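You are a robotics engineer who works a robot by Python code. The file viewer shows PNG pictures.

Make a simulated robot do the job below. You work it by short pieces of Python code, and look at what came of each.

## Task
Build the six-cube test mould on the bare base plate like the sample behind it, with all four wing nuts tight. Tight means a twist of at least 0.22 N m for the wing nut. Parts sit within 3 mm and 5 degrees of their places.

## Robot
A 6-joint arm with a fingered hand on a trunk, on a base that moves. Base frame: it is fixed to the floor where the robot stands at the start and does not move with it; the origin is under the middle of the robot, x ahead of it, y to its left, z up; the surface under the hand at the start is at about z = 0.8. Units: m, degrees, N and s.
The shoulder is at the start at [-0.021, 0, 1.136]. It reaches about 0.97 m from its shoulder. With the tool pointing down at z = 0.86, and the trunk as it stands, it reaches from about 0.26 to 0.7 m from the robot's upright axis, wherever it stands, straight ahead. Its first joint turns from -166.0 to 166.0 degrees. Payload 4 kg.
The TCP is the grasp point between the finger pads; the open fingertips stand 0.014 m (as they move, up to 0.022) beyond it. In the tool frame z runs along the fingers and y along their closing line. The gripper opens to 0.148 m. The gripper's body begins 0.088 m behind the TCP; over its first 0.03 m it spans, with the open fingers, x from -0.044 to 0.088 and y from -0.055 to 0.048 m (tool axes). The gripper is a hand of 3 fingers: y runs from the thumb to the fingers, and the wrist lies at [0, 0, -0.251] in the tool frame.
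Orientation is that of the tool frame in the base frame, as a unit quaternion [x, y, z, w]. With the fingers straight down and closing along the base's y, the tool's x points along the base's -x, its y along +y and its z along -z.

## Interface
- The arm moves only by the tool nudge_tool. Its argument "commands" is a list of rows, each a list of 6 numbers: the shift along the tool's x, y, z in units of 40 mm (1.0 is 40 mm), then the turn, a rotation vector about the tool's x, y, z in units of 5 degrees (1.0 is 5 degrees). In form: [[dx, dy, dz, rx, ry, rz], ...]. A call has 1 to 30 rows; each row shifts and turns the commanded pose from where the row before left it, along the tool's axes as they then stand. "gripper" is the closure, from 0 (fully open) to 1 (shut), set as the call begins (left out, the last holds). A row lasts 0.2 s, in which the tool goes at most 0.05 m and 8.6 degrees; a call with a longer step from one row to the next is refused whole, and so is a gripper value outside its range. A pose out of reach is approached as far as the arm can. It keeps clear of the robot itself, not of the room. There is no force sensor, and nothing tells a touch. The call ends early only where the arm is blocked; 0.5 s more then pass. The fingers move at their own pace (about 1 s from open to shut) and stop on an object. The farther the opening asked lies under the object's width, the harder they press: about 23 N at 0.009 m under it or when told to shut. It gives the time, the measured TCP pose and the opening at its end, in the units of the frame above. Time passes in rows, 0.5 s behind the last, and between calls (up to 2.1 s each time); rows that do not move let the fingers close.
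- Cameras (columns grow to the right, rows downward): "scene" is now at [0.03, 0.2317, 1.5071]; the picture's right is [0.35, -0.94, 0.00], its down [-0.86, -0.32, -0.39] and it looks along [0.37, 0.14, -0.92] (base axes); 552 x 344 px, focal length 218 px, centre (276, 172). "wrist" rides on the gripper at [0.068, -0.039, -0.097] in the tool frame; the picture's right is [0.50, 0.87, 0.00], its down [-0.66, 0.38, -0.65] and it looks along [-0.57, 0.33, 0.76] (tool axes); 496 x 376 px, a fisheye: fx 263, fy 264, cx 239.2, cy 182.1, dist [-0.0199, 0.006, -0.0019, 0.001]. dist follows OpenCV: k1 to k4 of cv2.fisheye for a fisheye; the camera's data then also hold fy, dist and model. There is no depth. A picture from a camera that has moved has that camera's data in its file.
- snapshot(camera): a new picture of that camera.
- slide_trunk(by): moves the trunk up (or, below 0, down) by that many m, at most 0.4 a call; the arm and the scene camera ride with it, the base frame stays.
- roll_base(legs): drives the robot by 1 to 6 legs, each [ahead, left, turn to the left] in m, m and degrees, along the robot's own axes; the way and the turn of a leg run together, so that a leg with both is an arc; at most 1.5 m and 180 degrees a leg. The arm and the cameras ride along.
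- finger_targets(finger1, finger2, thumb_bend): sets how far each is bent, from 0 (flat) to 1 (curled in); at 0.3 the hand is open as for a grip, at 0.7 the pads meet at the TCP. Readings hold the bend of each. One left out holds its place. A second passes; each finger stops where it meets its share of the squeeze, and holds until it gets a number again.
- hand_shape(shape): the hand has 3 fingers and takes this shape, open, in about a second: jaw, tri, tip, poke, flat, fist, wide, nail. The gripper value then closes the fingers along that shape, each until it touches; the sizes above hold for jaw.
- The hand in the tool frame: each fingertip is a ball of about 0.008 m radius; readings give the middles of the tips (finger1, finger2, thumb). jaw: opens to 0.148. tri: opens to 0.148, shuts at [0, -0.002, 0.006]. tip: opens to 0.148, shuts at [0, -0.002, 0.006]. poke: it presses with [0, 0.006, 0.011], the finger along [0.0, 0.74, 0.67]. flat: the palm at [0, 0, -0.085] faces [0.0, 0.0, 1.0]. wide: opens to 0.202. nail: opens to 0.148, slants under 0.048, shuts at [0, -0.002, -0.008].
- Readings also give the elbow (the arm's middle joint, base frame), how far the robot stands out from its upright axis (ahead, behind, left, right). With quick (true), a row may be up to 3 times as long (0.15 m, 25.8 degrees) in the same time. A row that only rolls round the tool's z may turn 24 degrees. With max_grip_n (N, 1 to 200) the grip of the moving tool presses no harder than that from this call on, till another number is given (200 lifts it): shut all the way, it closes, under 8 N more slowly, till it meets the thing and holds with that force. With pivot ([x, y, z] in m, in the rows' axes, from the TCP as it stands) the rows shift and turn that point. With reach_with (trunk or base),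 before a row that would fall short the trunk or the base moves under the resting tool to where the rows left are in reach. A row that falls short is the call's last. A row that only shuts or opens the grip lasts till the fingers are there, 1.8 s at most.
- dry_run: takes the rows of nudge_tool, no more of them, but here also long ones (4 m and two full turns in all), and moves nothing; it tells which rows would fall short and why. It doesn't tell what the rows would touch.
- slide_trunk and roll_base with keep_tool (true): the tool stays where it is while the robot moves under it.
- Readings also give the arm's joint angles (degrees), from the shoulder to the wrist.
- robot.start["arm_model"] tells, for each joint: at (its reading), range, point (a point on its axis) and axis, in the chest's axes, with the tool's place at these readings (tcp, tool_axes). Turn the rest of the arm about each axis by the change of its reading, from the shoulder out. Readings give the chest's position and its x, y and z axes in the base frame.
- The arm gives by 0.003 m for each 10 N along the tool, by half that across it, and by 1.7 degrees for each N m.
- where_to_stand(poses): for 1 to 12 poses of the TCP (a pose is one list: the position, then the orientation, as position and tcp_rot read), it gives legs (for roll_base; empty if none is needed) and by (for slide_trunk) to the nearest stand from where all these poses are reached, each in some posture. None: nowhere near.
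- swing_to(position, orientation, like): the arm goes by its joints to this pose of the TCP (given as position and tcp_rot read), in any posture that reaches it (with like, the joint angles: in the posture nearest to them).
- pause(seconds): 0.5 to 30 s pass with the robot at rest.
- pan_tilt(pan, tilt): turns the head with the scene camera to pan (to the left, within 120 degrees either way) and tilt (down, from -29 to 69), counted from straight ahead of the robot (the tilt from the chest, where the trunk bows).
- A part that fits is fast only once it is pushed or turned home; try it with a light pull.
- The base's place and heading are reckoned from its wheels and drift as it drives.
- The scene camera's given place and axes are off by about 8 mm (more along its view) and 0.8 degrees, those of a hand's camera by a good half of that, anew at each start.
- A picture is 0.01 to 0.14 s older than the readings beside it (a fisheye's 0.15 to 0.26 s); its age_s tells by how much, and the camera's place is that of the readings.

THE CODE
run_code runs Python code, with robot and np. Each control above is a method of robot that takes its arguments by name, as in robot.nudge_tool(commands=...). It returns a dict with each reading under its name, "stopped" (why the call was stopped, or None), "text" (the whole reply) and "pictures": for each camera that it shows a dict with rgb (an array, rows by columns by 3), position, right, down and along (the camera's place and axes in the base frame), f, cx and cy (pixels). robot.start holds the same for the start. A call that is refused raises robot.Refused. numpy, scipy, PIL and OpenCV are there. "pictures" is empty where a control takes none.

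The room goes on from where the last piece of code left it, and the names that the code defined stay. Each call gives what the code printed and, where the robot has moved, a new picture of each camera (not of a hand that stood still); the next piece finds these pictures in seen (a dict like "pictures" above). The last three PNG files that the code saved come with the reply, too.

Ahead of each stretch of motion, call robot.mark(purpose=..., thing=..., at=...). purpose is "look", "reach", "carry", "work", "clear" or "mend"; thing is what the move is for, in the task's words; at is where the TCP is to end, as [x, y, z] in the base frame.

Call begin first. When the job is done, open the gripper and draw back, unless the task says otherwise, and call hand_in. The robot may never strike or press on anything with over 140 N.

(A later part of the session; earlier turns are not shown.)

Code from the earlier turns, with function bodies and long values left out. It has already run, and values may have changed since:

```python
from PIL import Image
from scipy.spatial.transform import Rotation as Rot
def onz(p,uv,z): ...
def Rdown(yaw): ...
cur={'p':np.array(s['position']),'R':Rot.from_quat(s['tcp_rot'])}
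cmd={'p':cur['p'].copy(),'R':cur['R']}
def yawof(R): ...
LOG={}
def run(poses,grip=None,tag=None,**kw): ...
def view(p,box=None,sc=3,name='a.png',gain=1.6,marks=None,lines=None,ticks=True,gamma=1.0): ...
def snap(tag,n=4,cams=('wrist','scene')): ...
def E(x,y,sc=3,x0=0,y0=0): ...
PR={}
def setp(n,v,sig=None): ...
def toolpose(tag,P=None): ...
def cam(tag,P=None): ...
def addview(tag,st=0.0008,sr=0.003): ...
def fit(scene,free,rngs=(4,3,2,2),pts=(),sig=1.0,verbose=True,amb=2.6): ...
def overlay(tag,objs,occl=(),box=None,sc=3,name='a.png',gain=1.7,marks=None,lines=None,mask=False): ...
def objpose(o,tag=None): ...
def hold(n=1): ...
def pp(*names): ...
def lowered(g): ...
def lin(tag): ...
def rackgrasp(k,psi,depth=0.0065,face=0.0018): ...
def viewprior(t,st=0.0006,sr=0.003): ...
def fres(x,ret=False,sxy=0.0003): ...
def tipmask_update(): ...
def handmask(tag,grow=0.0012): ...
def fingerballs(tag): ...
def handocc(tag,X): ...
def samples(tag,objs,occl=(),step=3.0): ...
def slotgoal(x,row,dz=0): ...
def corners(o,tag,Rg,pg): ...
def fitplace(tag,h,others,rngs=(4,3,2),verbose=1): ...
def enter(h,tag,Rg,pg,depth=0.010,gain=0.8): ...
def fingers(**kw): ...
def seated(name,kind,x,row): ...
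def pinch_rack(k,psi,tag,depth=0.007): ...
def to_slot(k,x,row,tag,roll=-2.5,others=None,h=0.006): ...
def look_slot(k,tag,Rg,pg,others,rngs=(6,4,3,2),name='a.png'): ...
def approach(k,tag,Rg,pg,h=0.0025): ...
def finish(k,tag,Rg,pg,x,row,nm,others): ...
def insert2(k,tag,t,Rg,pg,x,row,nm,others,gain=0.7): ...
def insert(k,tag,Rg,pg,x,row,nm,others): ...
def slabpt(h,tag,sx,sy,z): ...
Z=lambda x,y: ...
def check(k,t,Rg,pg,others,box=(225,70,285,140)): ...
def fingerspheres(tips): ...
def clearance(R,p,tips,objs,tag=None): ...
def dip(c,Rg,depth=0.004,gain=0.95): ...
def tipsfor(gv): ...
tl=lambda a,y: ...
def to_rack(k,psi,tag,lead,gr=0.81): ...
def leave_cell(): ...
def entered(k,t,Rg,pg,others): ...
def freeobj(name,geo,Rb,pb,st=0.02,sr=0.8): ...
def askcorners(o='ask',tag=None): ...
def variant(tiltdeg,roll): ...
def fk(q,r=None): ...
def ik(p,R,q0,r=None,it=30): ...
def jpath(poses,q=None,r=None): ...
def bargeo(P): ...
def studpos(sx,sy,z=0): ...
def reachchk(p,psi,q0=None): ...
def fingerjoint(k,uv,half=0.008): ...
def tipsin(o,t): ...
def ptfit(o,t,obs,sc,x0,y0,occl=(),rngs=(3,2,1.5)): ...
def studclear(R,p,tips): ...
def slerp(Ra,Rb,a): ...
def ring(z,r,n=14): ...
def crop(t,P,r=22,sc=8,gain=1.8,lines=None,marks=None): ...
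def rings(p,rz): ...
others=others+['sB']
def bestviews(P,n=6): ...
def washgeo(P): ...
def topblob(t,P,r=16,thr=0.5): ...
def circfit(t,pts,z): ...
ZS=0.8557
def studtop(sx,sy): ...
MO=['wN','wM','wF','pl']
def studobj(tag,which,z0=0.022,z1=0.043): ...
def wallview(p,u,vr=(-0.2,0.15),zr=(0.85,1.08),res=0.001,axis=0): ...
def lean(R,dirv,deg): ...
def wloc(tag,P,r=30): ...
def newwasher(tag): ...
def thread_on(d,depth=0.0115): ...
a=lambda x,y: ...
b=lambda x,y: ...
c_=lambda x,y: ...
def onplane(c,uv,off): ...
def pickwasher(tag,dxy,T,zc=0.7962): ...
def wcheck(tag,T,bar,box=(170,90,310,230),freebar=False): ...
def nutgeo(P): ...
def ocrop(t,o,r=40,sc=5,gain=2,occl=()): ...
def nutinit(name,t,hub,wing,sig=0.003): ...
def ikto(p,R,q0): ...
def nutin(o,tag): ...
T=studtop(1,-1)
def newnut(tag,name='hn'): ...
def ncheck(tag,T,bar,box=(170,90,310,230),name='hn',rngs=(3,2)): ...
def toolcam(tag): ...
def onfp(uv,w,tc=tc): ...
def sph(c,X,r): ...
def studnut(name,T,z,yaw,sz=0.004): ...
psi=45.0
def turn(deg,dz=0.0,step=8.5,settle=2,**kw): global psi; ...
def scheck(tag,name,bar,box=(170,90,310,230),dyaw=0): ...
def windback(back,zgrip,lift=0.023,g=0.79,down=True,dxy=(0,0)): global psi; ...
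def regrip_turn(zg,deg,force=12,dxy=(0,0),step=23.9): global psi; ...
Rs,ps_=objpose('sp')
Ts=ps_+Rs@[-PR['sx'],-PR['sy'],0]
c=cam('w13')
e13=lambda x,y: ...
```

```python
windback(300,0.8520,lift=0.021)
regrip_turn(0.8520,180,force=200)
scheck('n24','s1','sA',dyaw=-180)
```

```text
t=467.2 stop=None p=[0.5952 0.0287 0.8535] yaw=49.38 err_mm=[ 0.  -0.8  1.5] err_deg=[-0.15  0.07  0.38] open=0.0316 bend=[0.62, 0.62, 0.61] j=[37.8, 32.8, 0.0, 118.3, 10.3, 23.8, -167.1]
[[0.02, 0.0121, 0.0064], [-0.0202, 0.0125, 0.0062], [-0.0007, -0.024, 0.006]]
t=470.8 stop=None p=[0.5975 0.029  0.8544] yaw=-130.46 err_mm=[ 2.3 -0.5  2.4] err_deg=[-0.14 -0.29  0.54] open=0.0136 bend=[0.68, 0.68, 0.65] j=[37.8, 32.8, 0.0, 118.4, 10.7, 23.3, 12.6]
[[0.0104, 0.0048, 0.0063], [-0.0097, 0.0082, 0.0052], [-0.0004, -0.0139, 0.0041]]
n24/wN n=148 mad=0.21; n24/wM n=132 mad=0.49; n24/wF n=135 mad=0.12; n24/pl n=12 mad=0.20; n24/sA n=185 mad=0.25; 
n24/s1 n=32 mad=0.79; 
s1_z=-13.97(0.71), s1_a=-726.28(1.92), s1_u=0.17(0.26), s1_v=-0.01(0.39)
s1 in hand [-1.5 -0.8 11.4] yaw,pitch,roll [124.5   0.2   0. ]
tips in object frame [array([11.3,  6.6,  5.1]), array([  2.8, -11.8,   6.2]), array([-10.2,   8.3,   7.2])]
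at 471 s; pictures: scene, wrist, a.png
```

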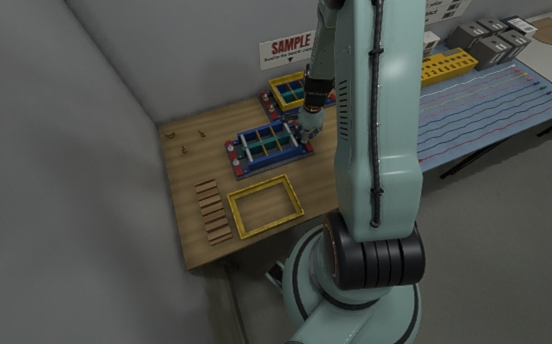

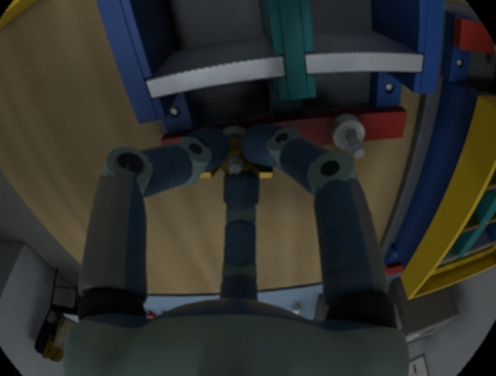

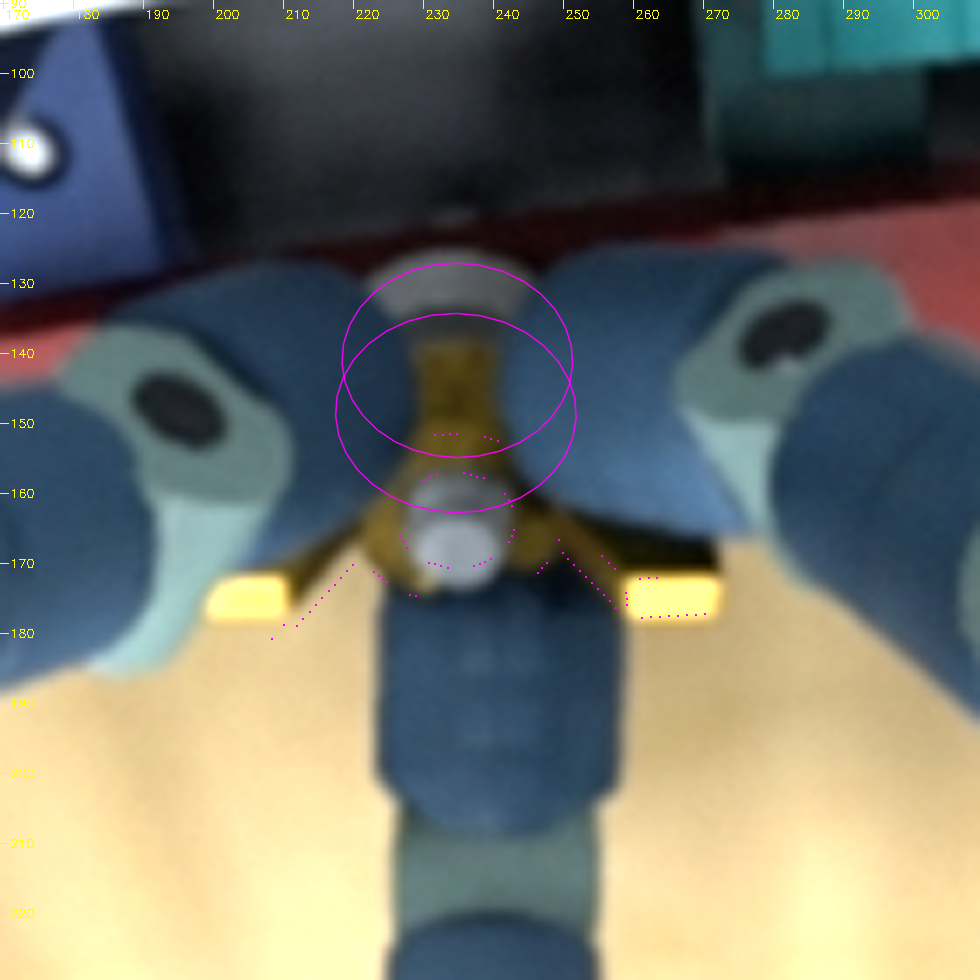

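```python
def tipaz(r=None):
    r=r or cur['r']; t=np.array(r['fingertips']); az=np.degrees(np.arctan2(t[:,1],t[:,0]))-[30,150,-90]; az=(az+180)%360-180
    lat=np.hypot(t[:,0],t[:,1])*np.sin(np.radians(az))*1000
    return 'r',(np.hypot(t[:,0],t[:,1])*1000).round(1),'lat',lat.round(1),'z',(t[:,2]*1000).round(1)
print(tipaz())
turn(60,step=15,settle=1); print(tipaz()); snap('n25')
view(cam('n25'),box=(185,115,295,215),sc=7,gain=2.2,name='a.png')
```

```text
('r', array([11.5, 12.7, 13.9]), 'lat', array([-1. , -2.3, -0.4]), 'z', array([6.3, 5.2, 4.1]))
t=472.0 stop=None p=[0.5972 0.0267 0.8534] yaw=169.34 err_mm=[ 2.  -2.8  1.4] err_deg=[-0.4  -0.27  0.35] open=0.0137 bend=[0.68, 0.68, 0.65] j=[37.9, 32.9, 0.0, 118.3, 10.2, 23.2, 72.9]
[[0.0104, 0.0048, 0.0063], [-0.0106, 0.0076, 0.0061], [-0.0004, -0.0139, 0.0041]]
('r', array([11.5, 13. , 13.9]), 'lat', array([-1. , -1.3, -0.4]), 'z', array([6.3, 6.1, 4.1]))
at 472 s; pictures: scene, wrist, a.png
```

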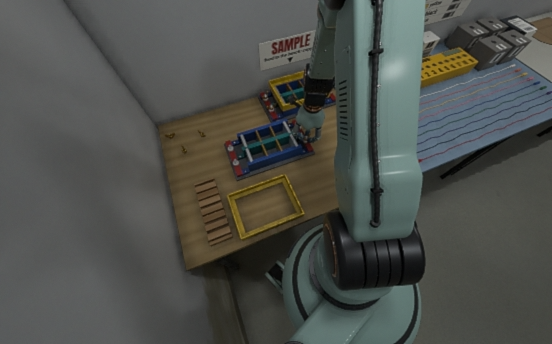

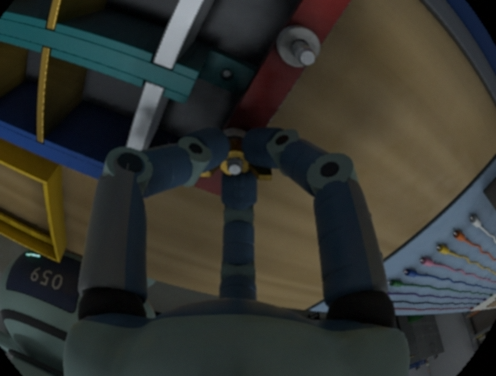

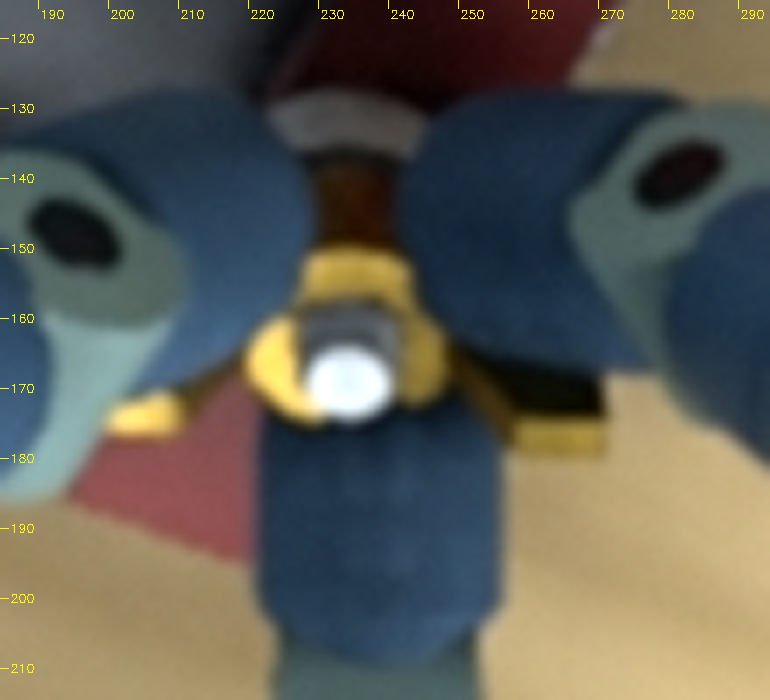

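```python
turn(60,step=15,settle=1); print(tipaz()); snap('n26')
view(cam('n26'),box=(185,115,295,215),sc=7,gain=2.2,name='a.png')
```

```text
t=473.1 stop=None p=[0.5963 0.0271 0.853 ] yaw=109.38 err_mm=[ 1.  -2.4  1. ] err_deg=[-0.15 -0.17  0.38] open=0.0137 bend=[0.69, 0.68, 0.65] j=[38.0, 32.9, 0.0, 118.5, 10.4, 23.3, 132.6]
[[0.0093, 0.0052, 0.0062], [-0.0106, 0.0076, 0.0061], [-0.0004, -0.0139, 0.0041]]
('r', array([10.7, 13. , 13.9]), 'lat', array([-0.1, -1.3, -0.4]), 'z', array([6.2, 6.1, 4.1]))
at 473 s; pictures: scene, wrist, a.png
```

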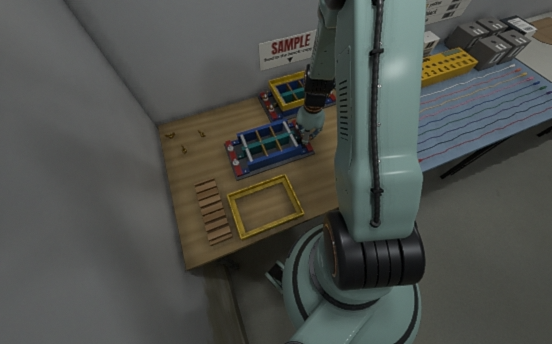

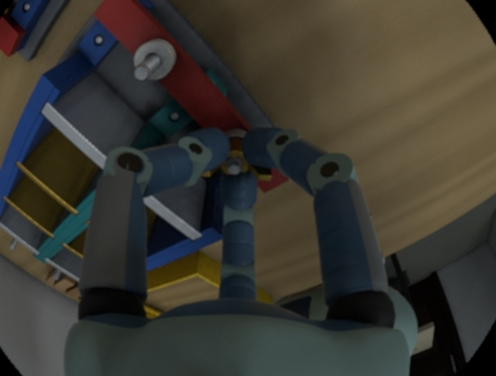

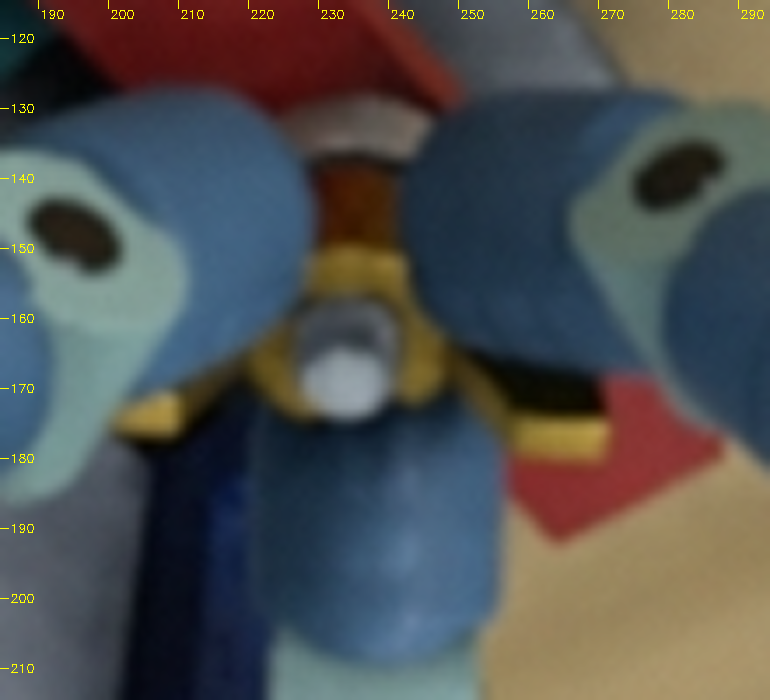

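```python
def windback(back,zgrip,lift=0.021,g=0.79,down=True,dxy=(0,0),nh=3):
    global psi
    p0=cmd['p'].copy(); R=cmd['R']; pu=p0+[dxy[0],dxy[1],lift]
    ps=hold(nh)+[(p0+[0,0,lift*0.45],R),(pu,R)]
    n=int(np.ceil(back/23.9)); ps+=[(pu,Rdown(psi+back*(k+1)/n)) for k in range(n)]; psi+=back; R=Rdown(psi)
    ps+=[(pu,R)]
    if down:
        pd=pu.copy(); pd[2]=zgrip; ps+=[(pu+(pd-pu)*a,R) for a in(0.35,0.75,1)]
    else: ps+=[(pu,R)]
    r=run(ps,grip=g); print(r['fingertips'])
windback(298,0.8515)
regrip_turn(0.8515,45,force=200,step=15); print(tipaz()); snap('n27')
view(cam('n27'),box=(185,115,295,215),sc=7,gain=2.2,name='a.png')
```

```text
t=478.5 stop=None p=[0.5958 0.0281 0.8539] yaw=47.53 err_mm=[ 0.6 -1.4  2.4] err_deg=[-0.18 -0.18  0.53] open=0.0323 bend=[0.62, 0.62, 0.61] j=[37.9, 32.7, 0.0, 118.6, 10.9, 23.4, -165.7]
[[0.0203, 0.0129, 0.0058], [-0.0196, 0.0124, 0.0054], [-0.0001, -0.0237, 0.0053]]
t=481.4 stop=None p=[0.5959 0.0305 0.8526] yaw=2.09 err_mm=[0.7 1.  1.1] err_deg=[-0.11  0.01  0.09] open=0.0125 bend=[0.69, 0.69, 0.66] j=[37.7, 32.9, 0.0, 118.4, 10.5, 23.6, -119.8]
[[0.0073, 0.0094, 0.0049], [-0.0092, 0.0075, 0.0045], [0.0005, -0.0143, 0.0054]]
('r', array([11.9, 11.9, 14.3]), 'lat', array([ 4.5, -1.9,  0.5]), 'z', array([4.9, 4.5, 5.4]))
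at 481 s; pictures: scene, wrist, a.png
```

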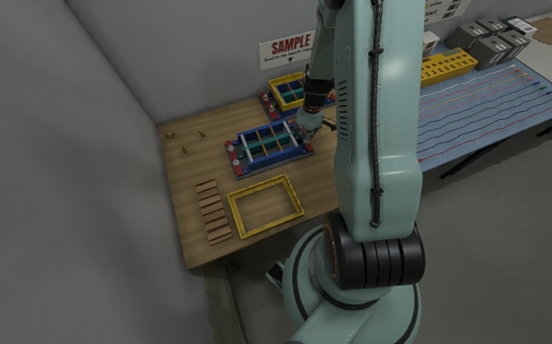

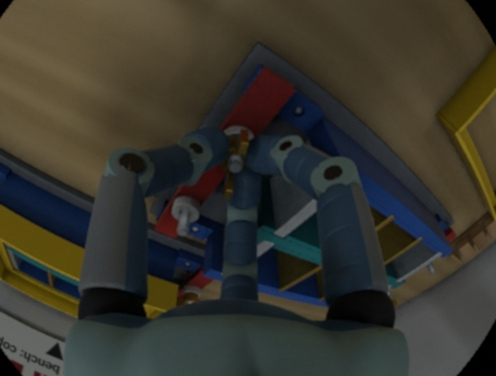

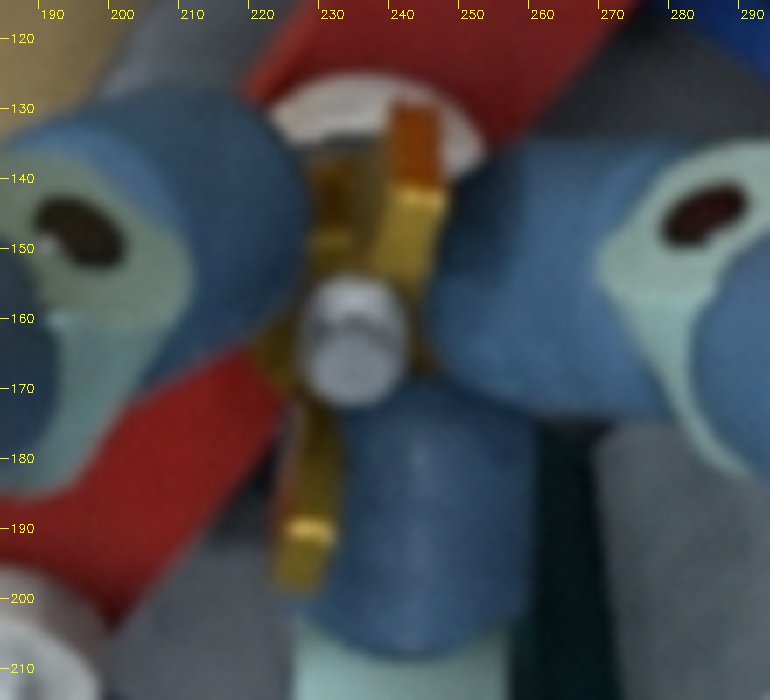

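```python
def wingyaw(tag,name,bar,guess,show_=True):
    if tag+'_tx' not in PR: addview(tag,st=0.001,sr=0.008)
    fit({tag:(MO+[bar],others)},[tag+'_'],verbose=0)
    setp(name+'_a',np.radians(guess),0.2); setp(name+'_z',-0.0165,0.001)
    fit({tag:([name],[])},[name+'_'],rngs=(5,3,2),amb=1.5,verbose=1)
    Rt,pt=toolpose(tag); hy=yawof(Rot.from_matrix(Rt)); cy=yawof(LOG[tag]['cR']); ny=np.degrees(PR[name+'_a'])
    w=lambda a:(a+180)%360-180
    print('%s: nut yaw %.1f  z %.1f | hand seen-cmd %.2f, read-cmd %.2f | lag %.1f'%(tag,w(ny),PR[name+'_z']*1000,w(hy-cy),w(yawof(Rot.from_matrix(LOG[tag]['R0']))-cy),(ny-hy+30)%60-30))
    if show_: overlay(tag,[name],box=(185,115,295,215),sc=7,gain=2.4)
    return ny
for t in ['n19','n20','n21','n23','n24']:
    print(t,round(((yawof(Rot.from_matrix(toolpose(t)[0]))-yawof(LOG[t]['cR']))+180)%360-180,2),round(((yawof(Rot.from_matrix(LOG[t]['R0']))-yawof(LOG[t]['cR']))+180)%360-180,2))
ny=wingyaw('n27','s1','sA',18); tipsin('s1','n27')
```

```text
n19 -0.07 -0.04
n20 -0.06 -0.31
n21 0.06 0.17
n23 0.14 0.24
n24 0.24 0.34
n27/s1 n=48 mad=0.62; 
n27: nut yaw 18.2  z -15.7 | hand seen-cmd 0.00, read-cmd -0.01 | lag 16.2
tips in object frame [array([-3.6, 12.3,  8.1]), array([11.7,  5.9,  8.5]), array([ -3.7, -12.3,   7.6])]
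at 481 s; pictures: a.png
```

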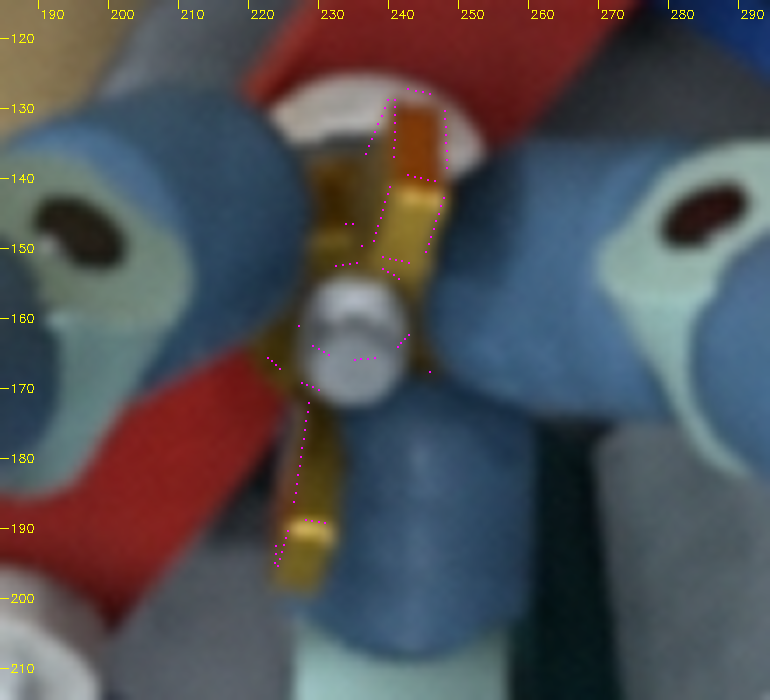

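```python
turn(10,step=5,settle=2); print(tipaz()); snap('n28')
ny=wingyaw('n28','s1','sA',16); tipsin('s1','n28'); pp('n27_','n28_')
```

```text
t=482.3 stop=None p=[0.596  0.0306 0.8525] yaw=-7.79 err_mm=[0.8 1.  1. ] err_deg=[-0.11  0.02  0.21] open=0.0125 bend=[0.69, 0.69, 0.66] j=[37.7, 32.9, 0.0, 118.4, 10.5, 23.6, -110.0]
[[0.0068, 0.008, 0.0045], [-0.0092, 0.0075, 0.0045], [0.0005, -0.0143, 0.0054]]
('r', array([10.5, 11.9, 14.3]), 'lat', array([ 3.5, -1.9,  0.5]), 'z', array([4.5, 4.5, 5.4]))
n28/s1 n=32 mad=0.88; 
n28: nut yaw 16.1  z -16.3 | hand seen-cmd 0.19, read-cmd 0.13 | lag 24.0
tips in object frame [array([-2. , 12.4,  9. ]), array([12.4,  5.4,  9. ]), array([ -5.3, -10.6,   8.1])]
n27_tx=-0.93, n27_ty=-0.72, n27_tz=0.74, n27_rx=0.11, n27_ry=-0.05, n27_rz=0.01, n28_tx=0.30, n28_ty=-1.12, n28_tz=0.07, n28_rx=0.11, n28_ry=-0.03, n28_rz=0.06
at 482 s; pictures: scene, wrist, a.png
```

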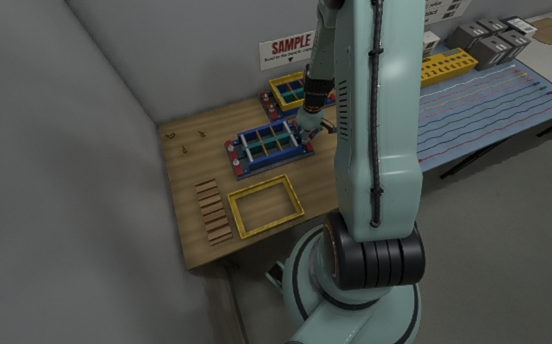

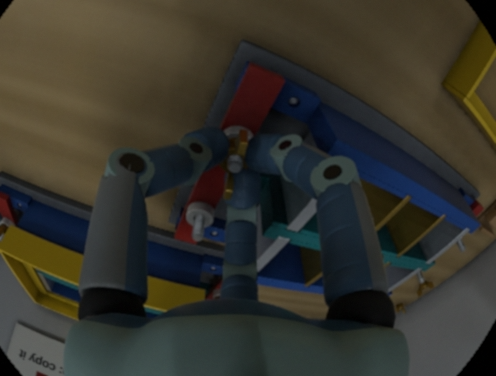

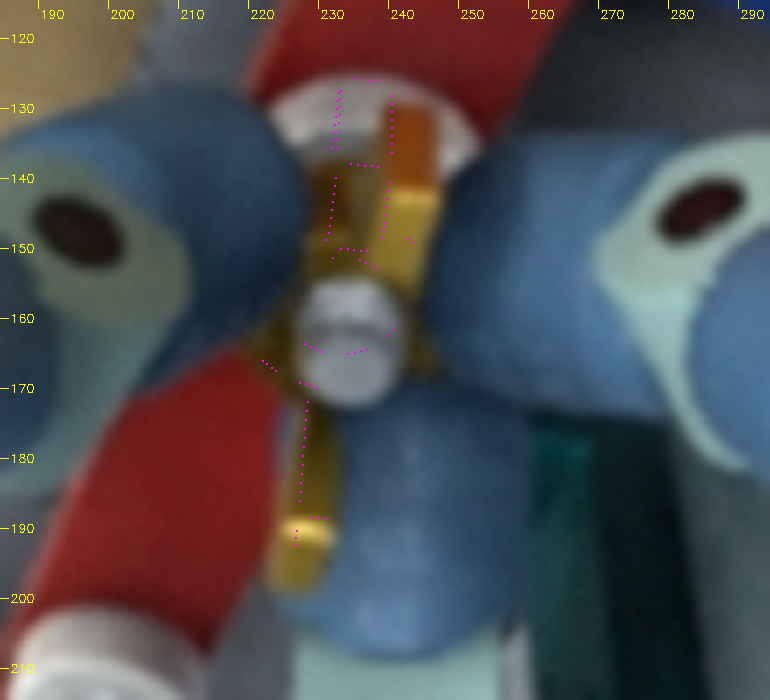

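```python
def step(tag,deg,st=11.3,prev=[]):
    turn(deg,step=st,settle=2); print(tipaz()); snap(tag)
    Image.fromarray(np.hstack([view(cam(t),box=(190,115,290,215),sc=6,gain=2.2,name=None) for t in prev+[tag]])).save('a.png')
step('n29',45,prev=['n28'])
```

```text
t=483.8 stop=None p=[0.5982 0.03   0.8541] yaw=-52.76 err_mm=[3.  0.5 2.6] err_deg=[ 0.04 -0.16  0.24] open=0.0129 bend=[0.69, 0.69, 0.66] j=[37.8, 32.9, 0.0, 118.3, 10.9, 23.5, -65.5]
[[0.0091, 0.0081, 0.0047], [-0.0092, 0.0075, 0.0045], [0.0005, -0.0143, 0.0054]]
('r', array([12.2, 11.9, 14.3]), 'lat', array([ 2.5, -1.9,  0.5]), 'z', array([4.7, 4.5, 5.4]))
at 484 s; pictures: scene, wrist, a.png
```

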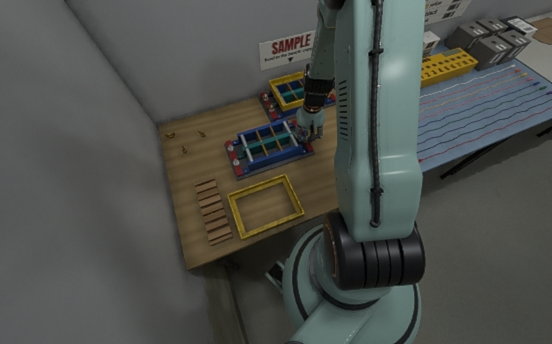

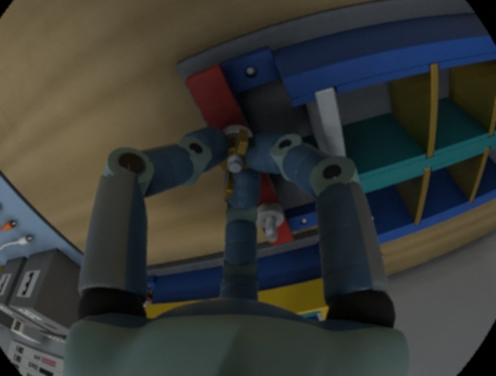

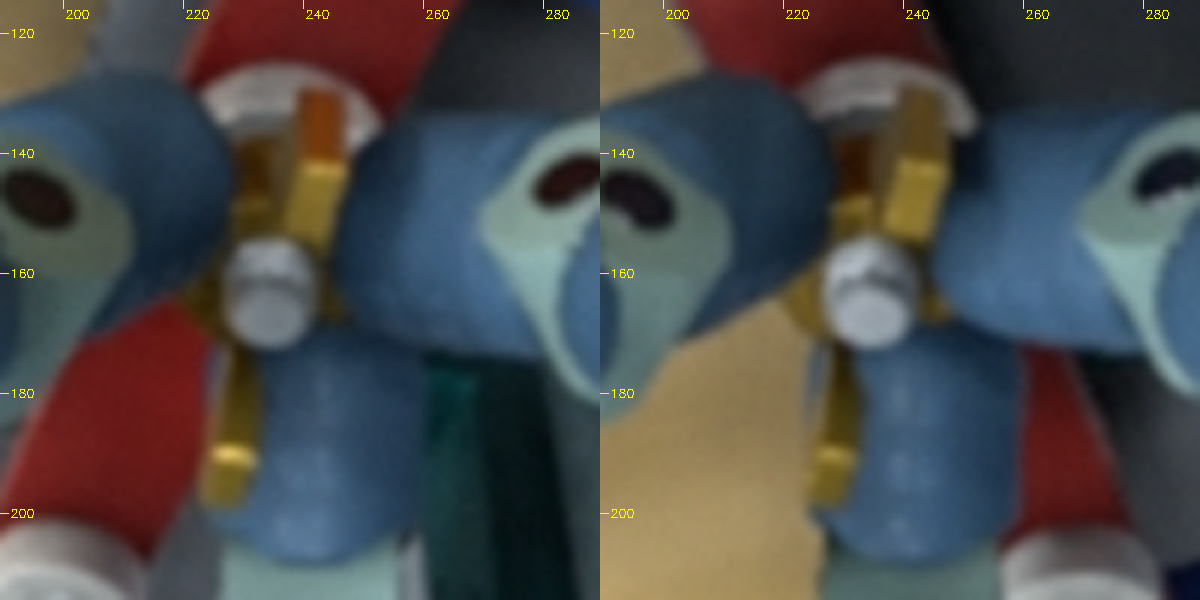

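```python
step('n30',50,st=12.5,prev=['n29'])
```

```text
t=485.1 stop=None p=[0.5982 0.0276 0.8532] yaw=-102.93 err_mm=[ 3.  -2.   1.7] err_deg=[-0.1  -0.47  0.07] open=0.0129 bend=[0.69, 0.69, 0.65] j=[37.9, 32.9, 0.0, 118.4, 11.2, 23.1, -15.8]
[[0.0081, 0.0083, 0.0061], [-0.0082, 0.0084, 0.0053], [0.0005, -0.0143, 0.0054]]
('r', array([11.6, 11.7, 14.3]), 'lat', array([ 3.1, -3.2,  0.5]), 'z', array([6.1, 5.3, 5.4]))
at 485 s; pictures: scene, wrist, a.png
```

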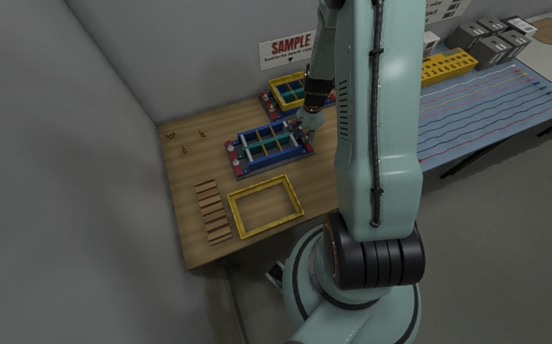

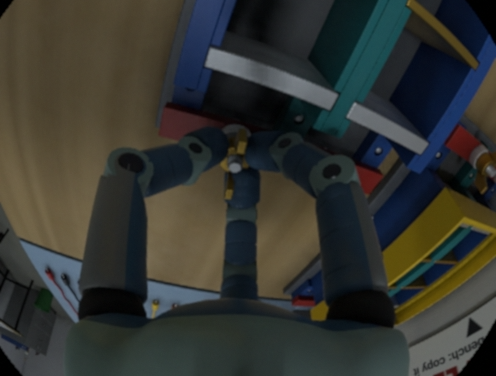

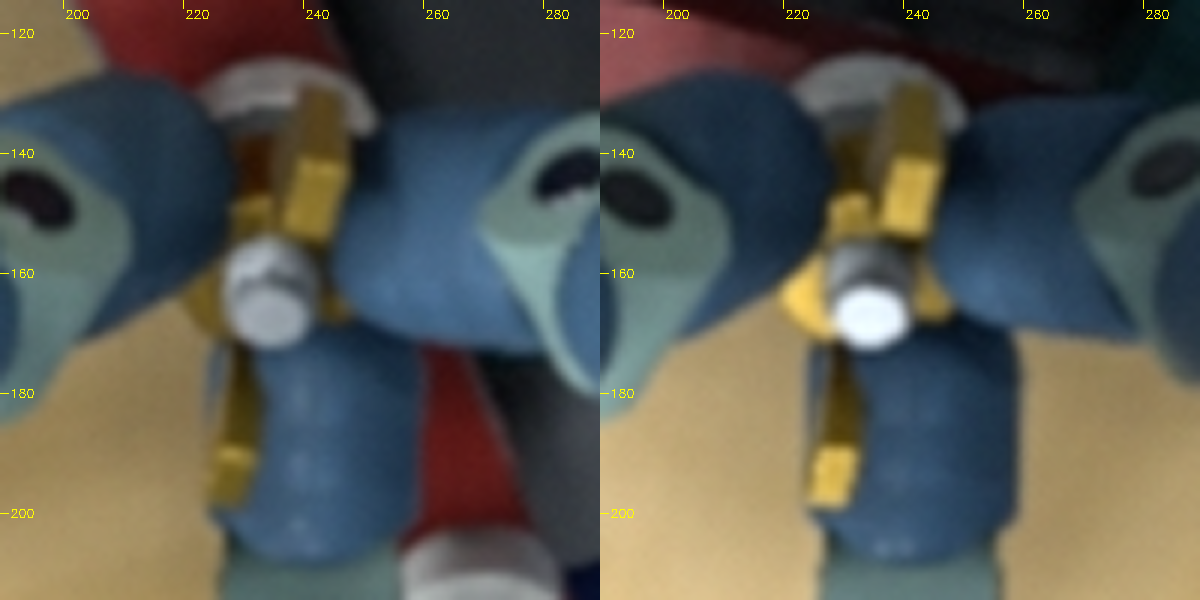

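```python
step('n31',60,st=15,prev=['n30'])
```

```text
t=486.4 stop=None p=[0.5966 0.0268 0.8528] yaw=-162.73 err_mm=[ 1.4 -2.7  1.3] err_deg=[-0.1  -0.23  0.27] open=0.0130 bend=[0.69, 0.69, 0.65] j=[38.0, 32.9, 0.0, 118.4, 10.8, 23.2, 44.4]
[[0.008, 0.0074, 0.0057], [-0.0086, 0.0066, 0.0046], [0.0004, -0.0157, 0.0044]]
('r', array([10.9, 10.8, 15.7]), 'lat', array([ 2.4, -1.4,  0.4]), 'z', array([5.7, 4.6, 4.4]))
at 486 s; pictures: scene, wrist, a.png
```

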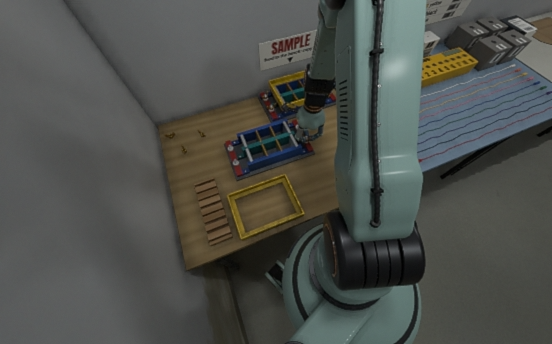

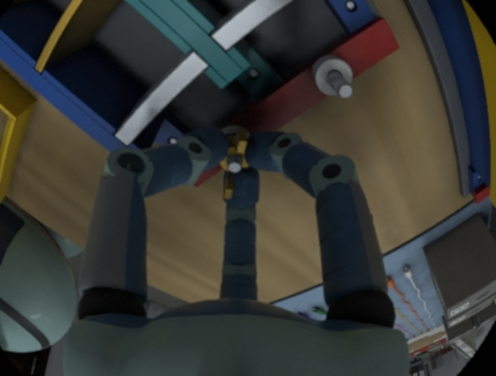

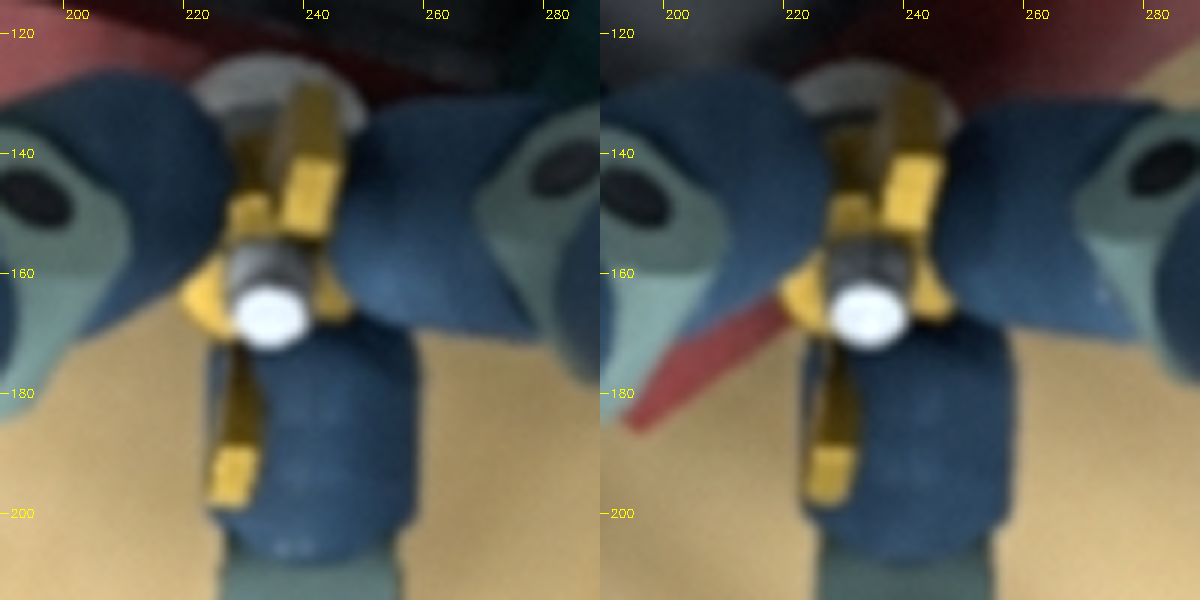

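```python
step('n32',44,st=15,prev=['n31'])
def handdiff(t0,t1,box=(205,135,262,205)):
    a=LOG[t0]['wrist']['rgb']; b=LOG[t1]['wrist']['rgb']
    f=lambda im:((im[...,0]-im[...,2])/(im.sum(2)+20))[box[1]:box[3],box[0]:box[2]].astype(np.float32)
    out=[]
    for bx in ((30,3,50,22),(12,45,34,68)):
        A=f(a)[bx[1]:bx[3],bx[0]:bx[2]]; B=f(b)[bx[1]:bx[3],bx[0]:bx[2]]
        w=lambda M:np.clip(M-0.1,0,None); g=lambda M:(w(M)*np.arange(M.shape[1])).sum()/w(M).sum()
        out.append(round(float(g(B)-g(A)),2))
    return out
print(handdiff('n31','n32'))
```

```text
t=487.5 stop=None p=[0.5949 0.0261 0.8532] yaw=153.03 err_mm=[-0.3 -3.4  1.7] err_deg=[-0.33 -0.25  0.03] open=0.0131 bend=[0.69, 0.69, 0.65] j=[38.0, 32.9, 0.0, 118.5, 10.4, 23.1, 88.8]
[[0.008, 0.0074, 0.0057], [-0.0086, 0.0066, 0.0046], [0.0004, -0.0157, 0.0044]]
('r', array([10.9, 10.8, 15.7]), 'lat', array([ 2.4, -1.4,  0.4]), 'z', array([5.7, 4.6, 4.4]))
[0.2, -1.31]
at 488 s; pictures: scene, wrist, a.png
```

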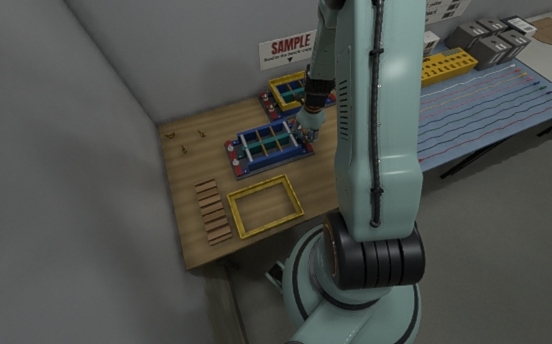

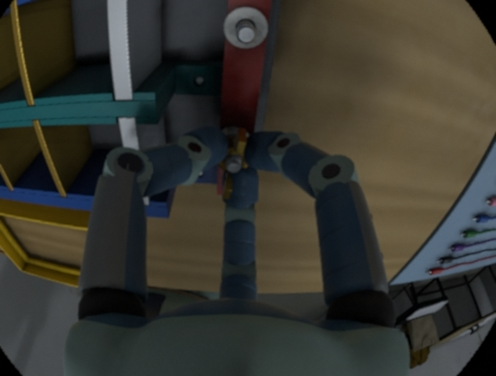

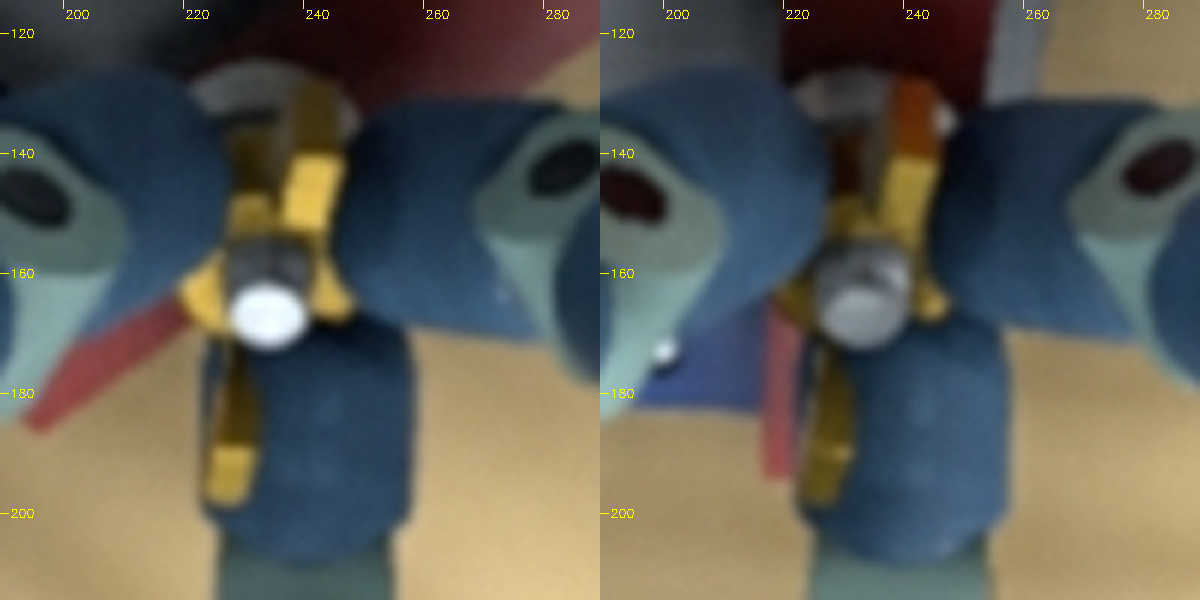

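```python
step('n33',44,st=15,prev=['n32'])
```

```text
t=489.0 stop=None p=[0.5938 0.0271 0.8529] yaw=109.12 err_mm=[-1.4 -2.4  1.4] err_deg=[-0.11  0.4   0.12] open=0.0131 bend=[0.69, 0.69, 0.65] j=[37.9, 32.9, 0.0, 118.4, 10.0, 23.7, 133.3]
[[0.0091, 0.0054, 0.0055], [-0.0085, 0.0058, 0.0055], [0.0004, -0.0157, 0.0044]]
('r', array([10.6, 10.3, 15.7]), 'lat', array([ 0.1, -0.8,  0.4]), 'z', array([5.5, 5.5, 4.4]))
at 489 s; pictures: scene, wrist, a.png
```

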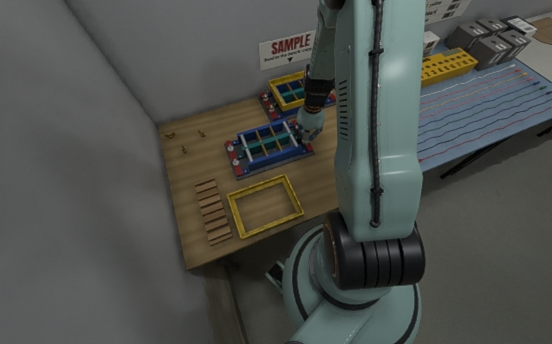

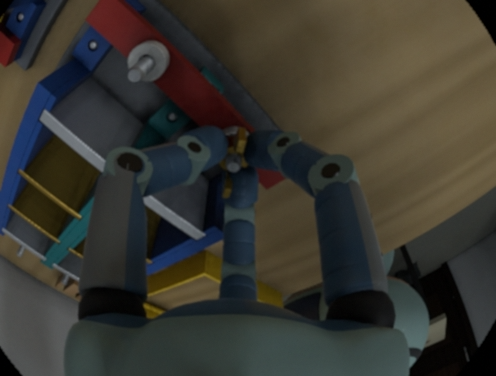

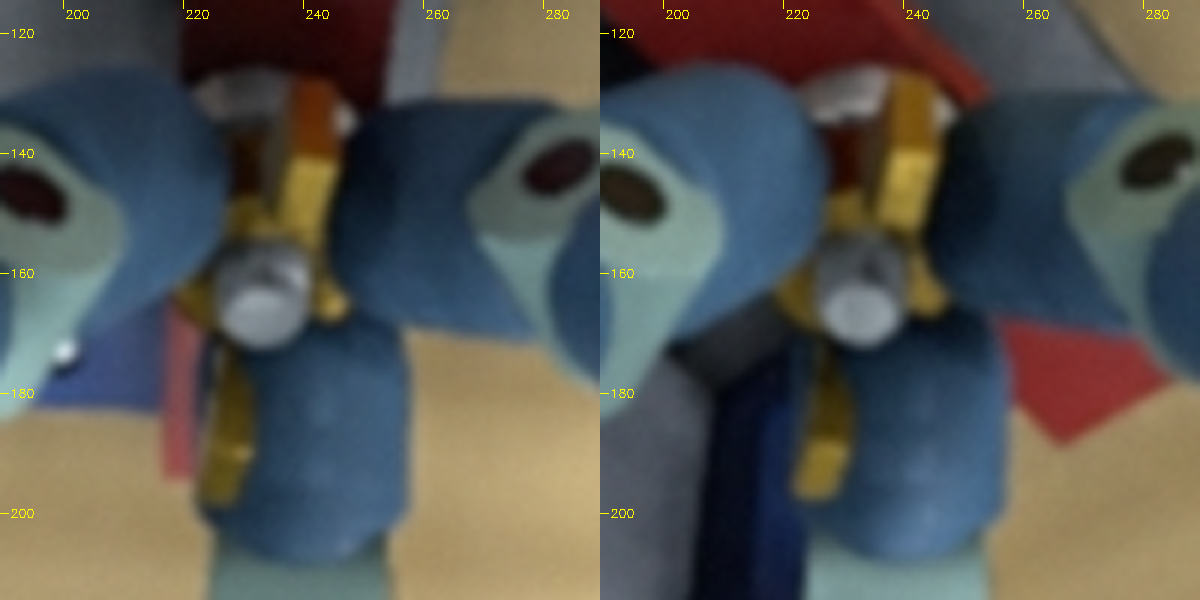

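```python
windback(256.5,0.8515,down=False,lift=0.024)
snap('n34'); ny=wingyaw('n34','s1','sA',125.5)
Image.fromarray(np.hstack([view(cam(t),box=(205,100,270,175),sc=8,gain=2.4,name=None) for t in('n18','n22','n34')])).save('b.png')
```

```text
t=493.5 stop=None p=[0.5965 0.0297 0.8783] yaw=5.92 err_mm=[1.3 0.2 2.8] err_deg=[-0.01 -0.11  0.42] open=0.0302 bend=[0.62, 0.62, 0.62] j=[38.0, 29.5, 0.0, 118.6, 9.3, 26.7, -122.7]
[[0.021, 0.0109, 0.0068], [-0.0201, 0.012, 0.0071], [0.0005, -0.0239, 0.0065]]
n34/s1 n=44 mad=0.66; 
n34: nut yaw 125.3  z -15.9 | hand seen-cmd 0.32, read-cmd 0.39 | lag -0.5
at 493 s; pictures: scene, wrist, a.png, b.png
```

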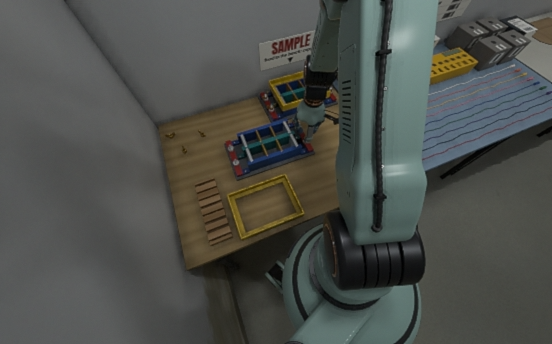

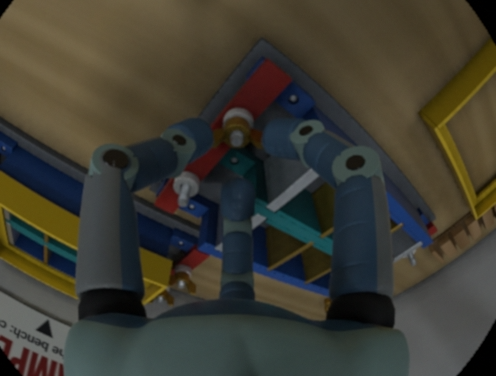

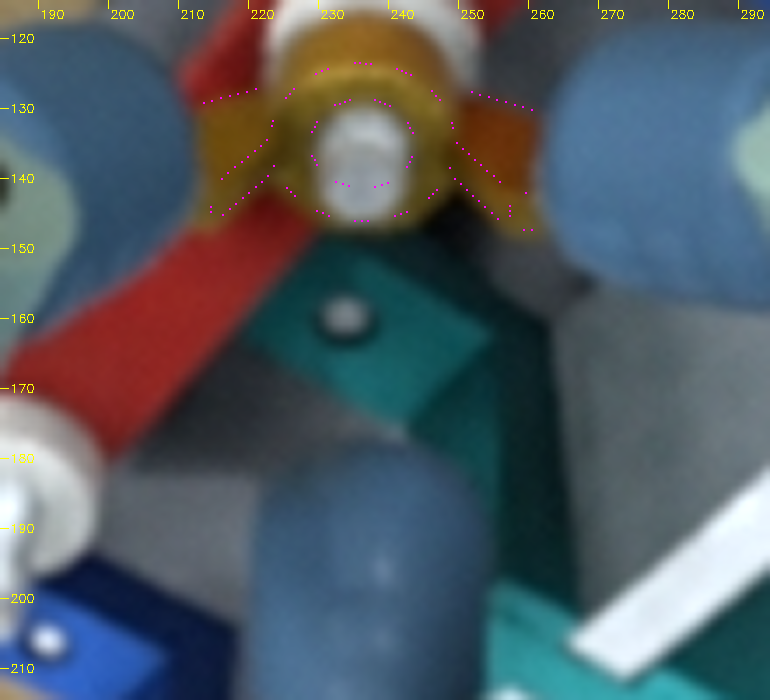

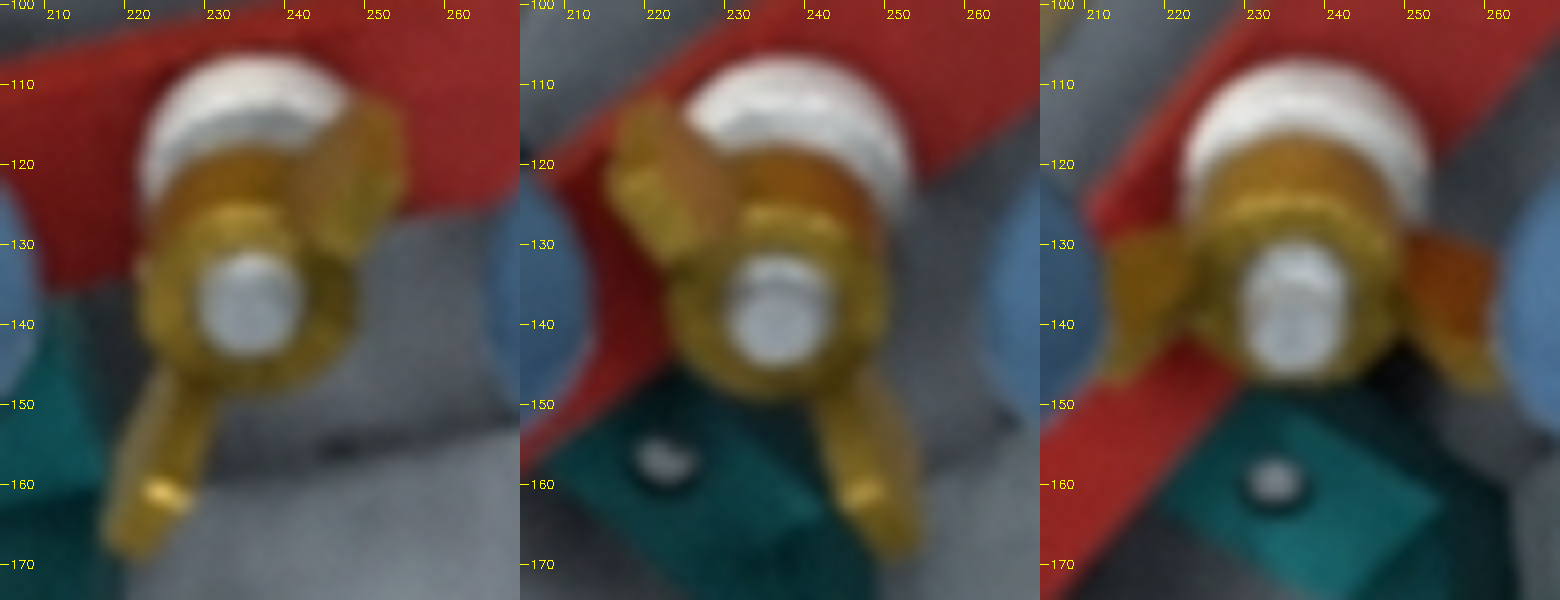

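```python
Tf=studtop(1,1)
def multi(ts,P,lines,r=26,sc=8,gain=2.0,name='a.png'):
    Image.fromarray(np.vstack([np.hstack([crop(t,P,r=r,sc=sc,gain=gain) for t in ts]),np.hstack([crop(t,P,r=r,sc=sc,gain=gain,lines=lines) for t in ts])])).save(name)
B0=Tf*[1,1,0]
multi(['n21','n24','n28','n31'],Tf-[0,0,0.014],rings(B0,[(0.01,0.8296),(0.01,0.8376),(0.003,0.8557)]),r=24)
B0=T*[1,1,0]
multi(['n18','n22','n34'],T-[0,0,0.012],rings(B0,[(0.01,0.8296),(0.01,0.8376),(0.003,0.8557)]),r=26,sc=9,name='b.png',gain=1.8)
```

```text
at 493 s; pictures: a.png, b.png
```

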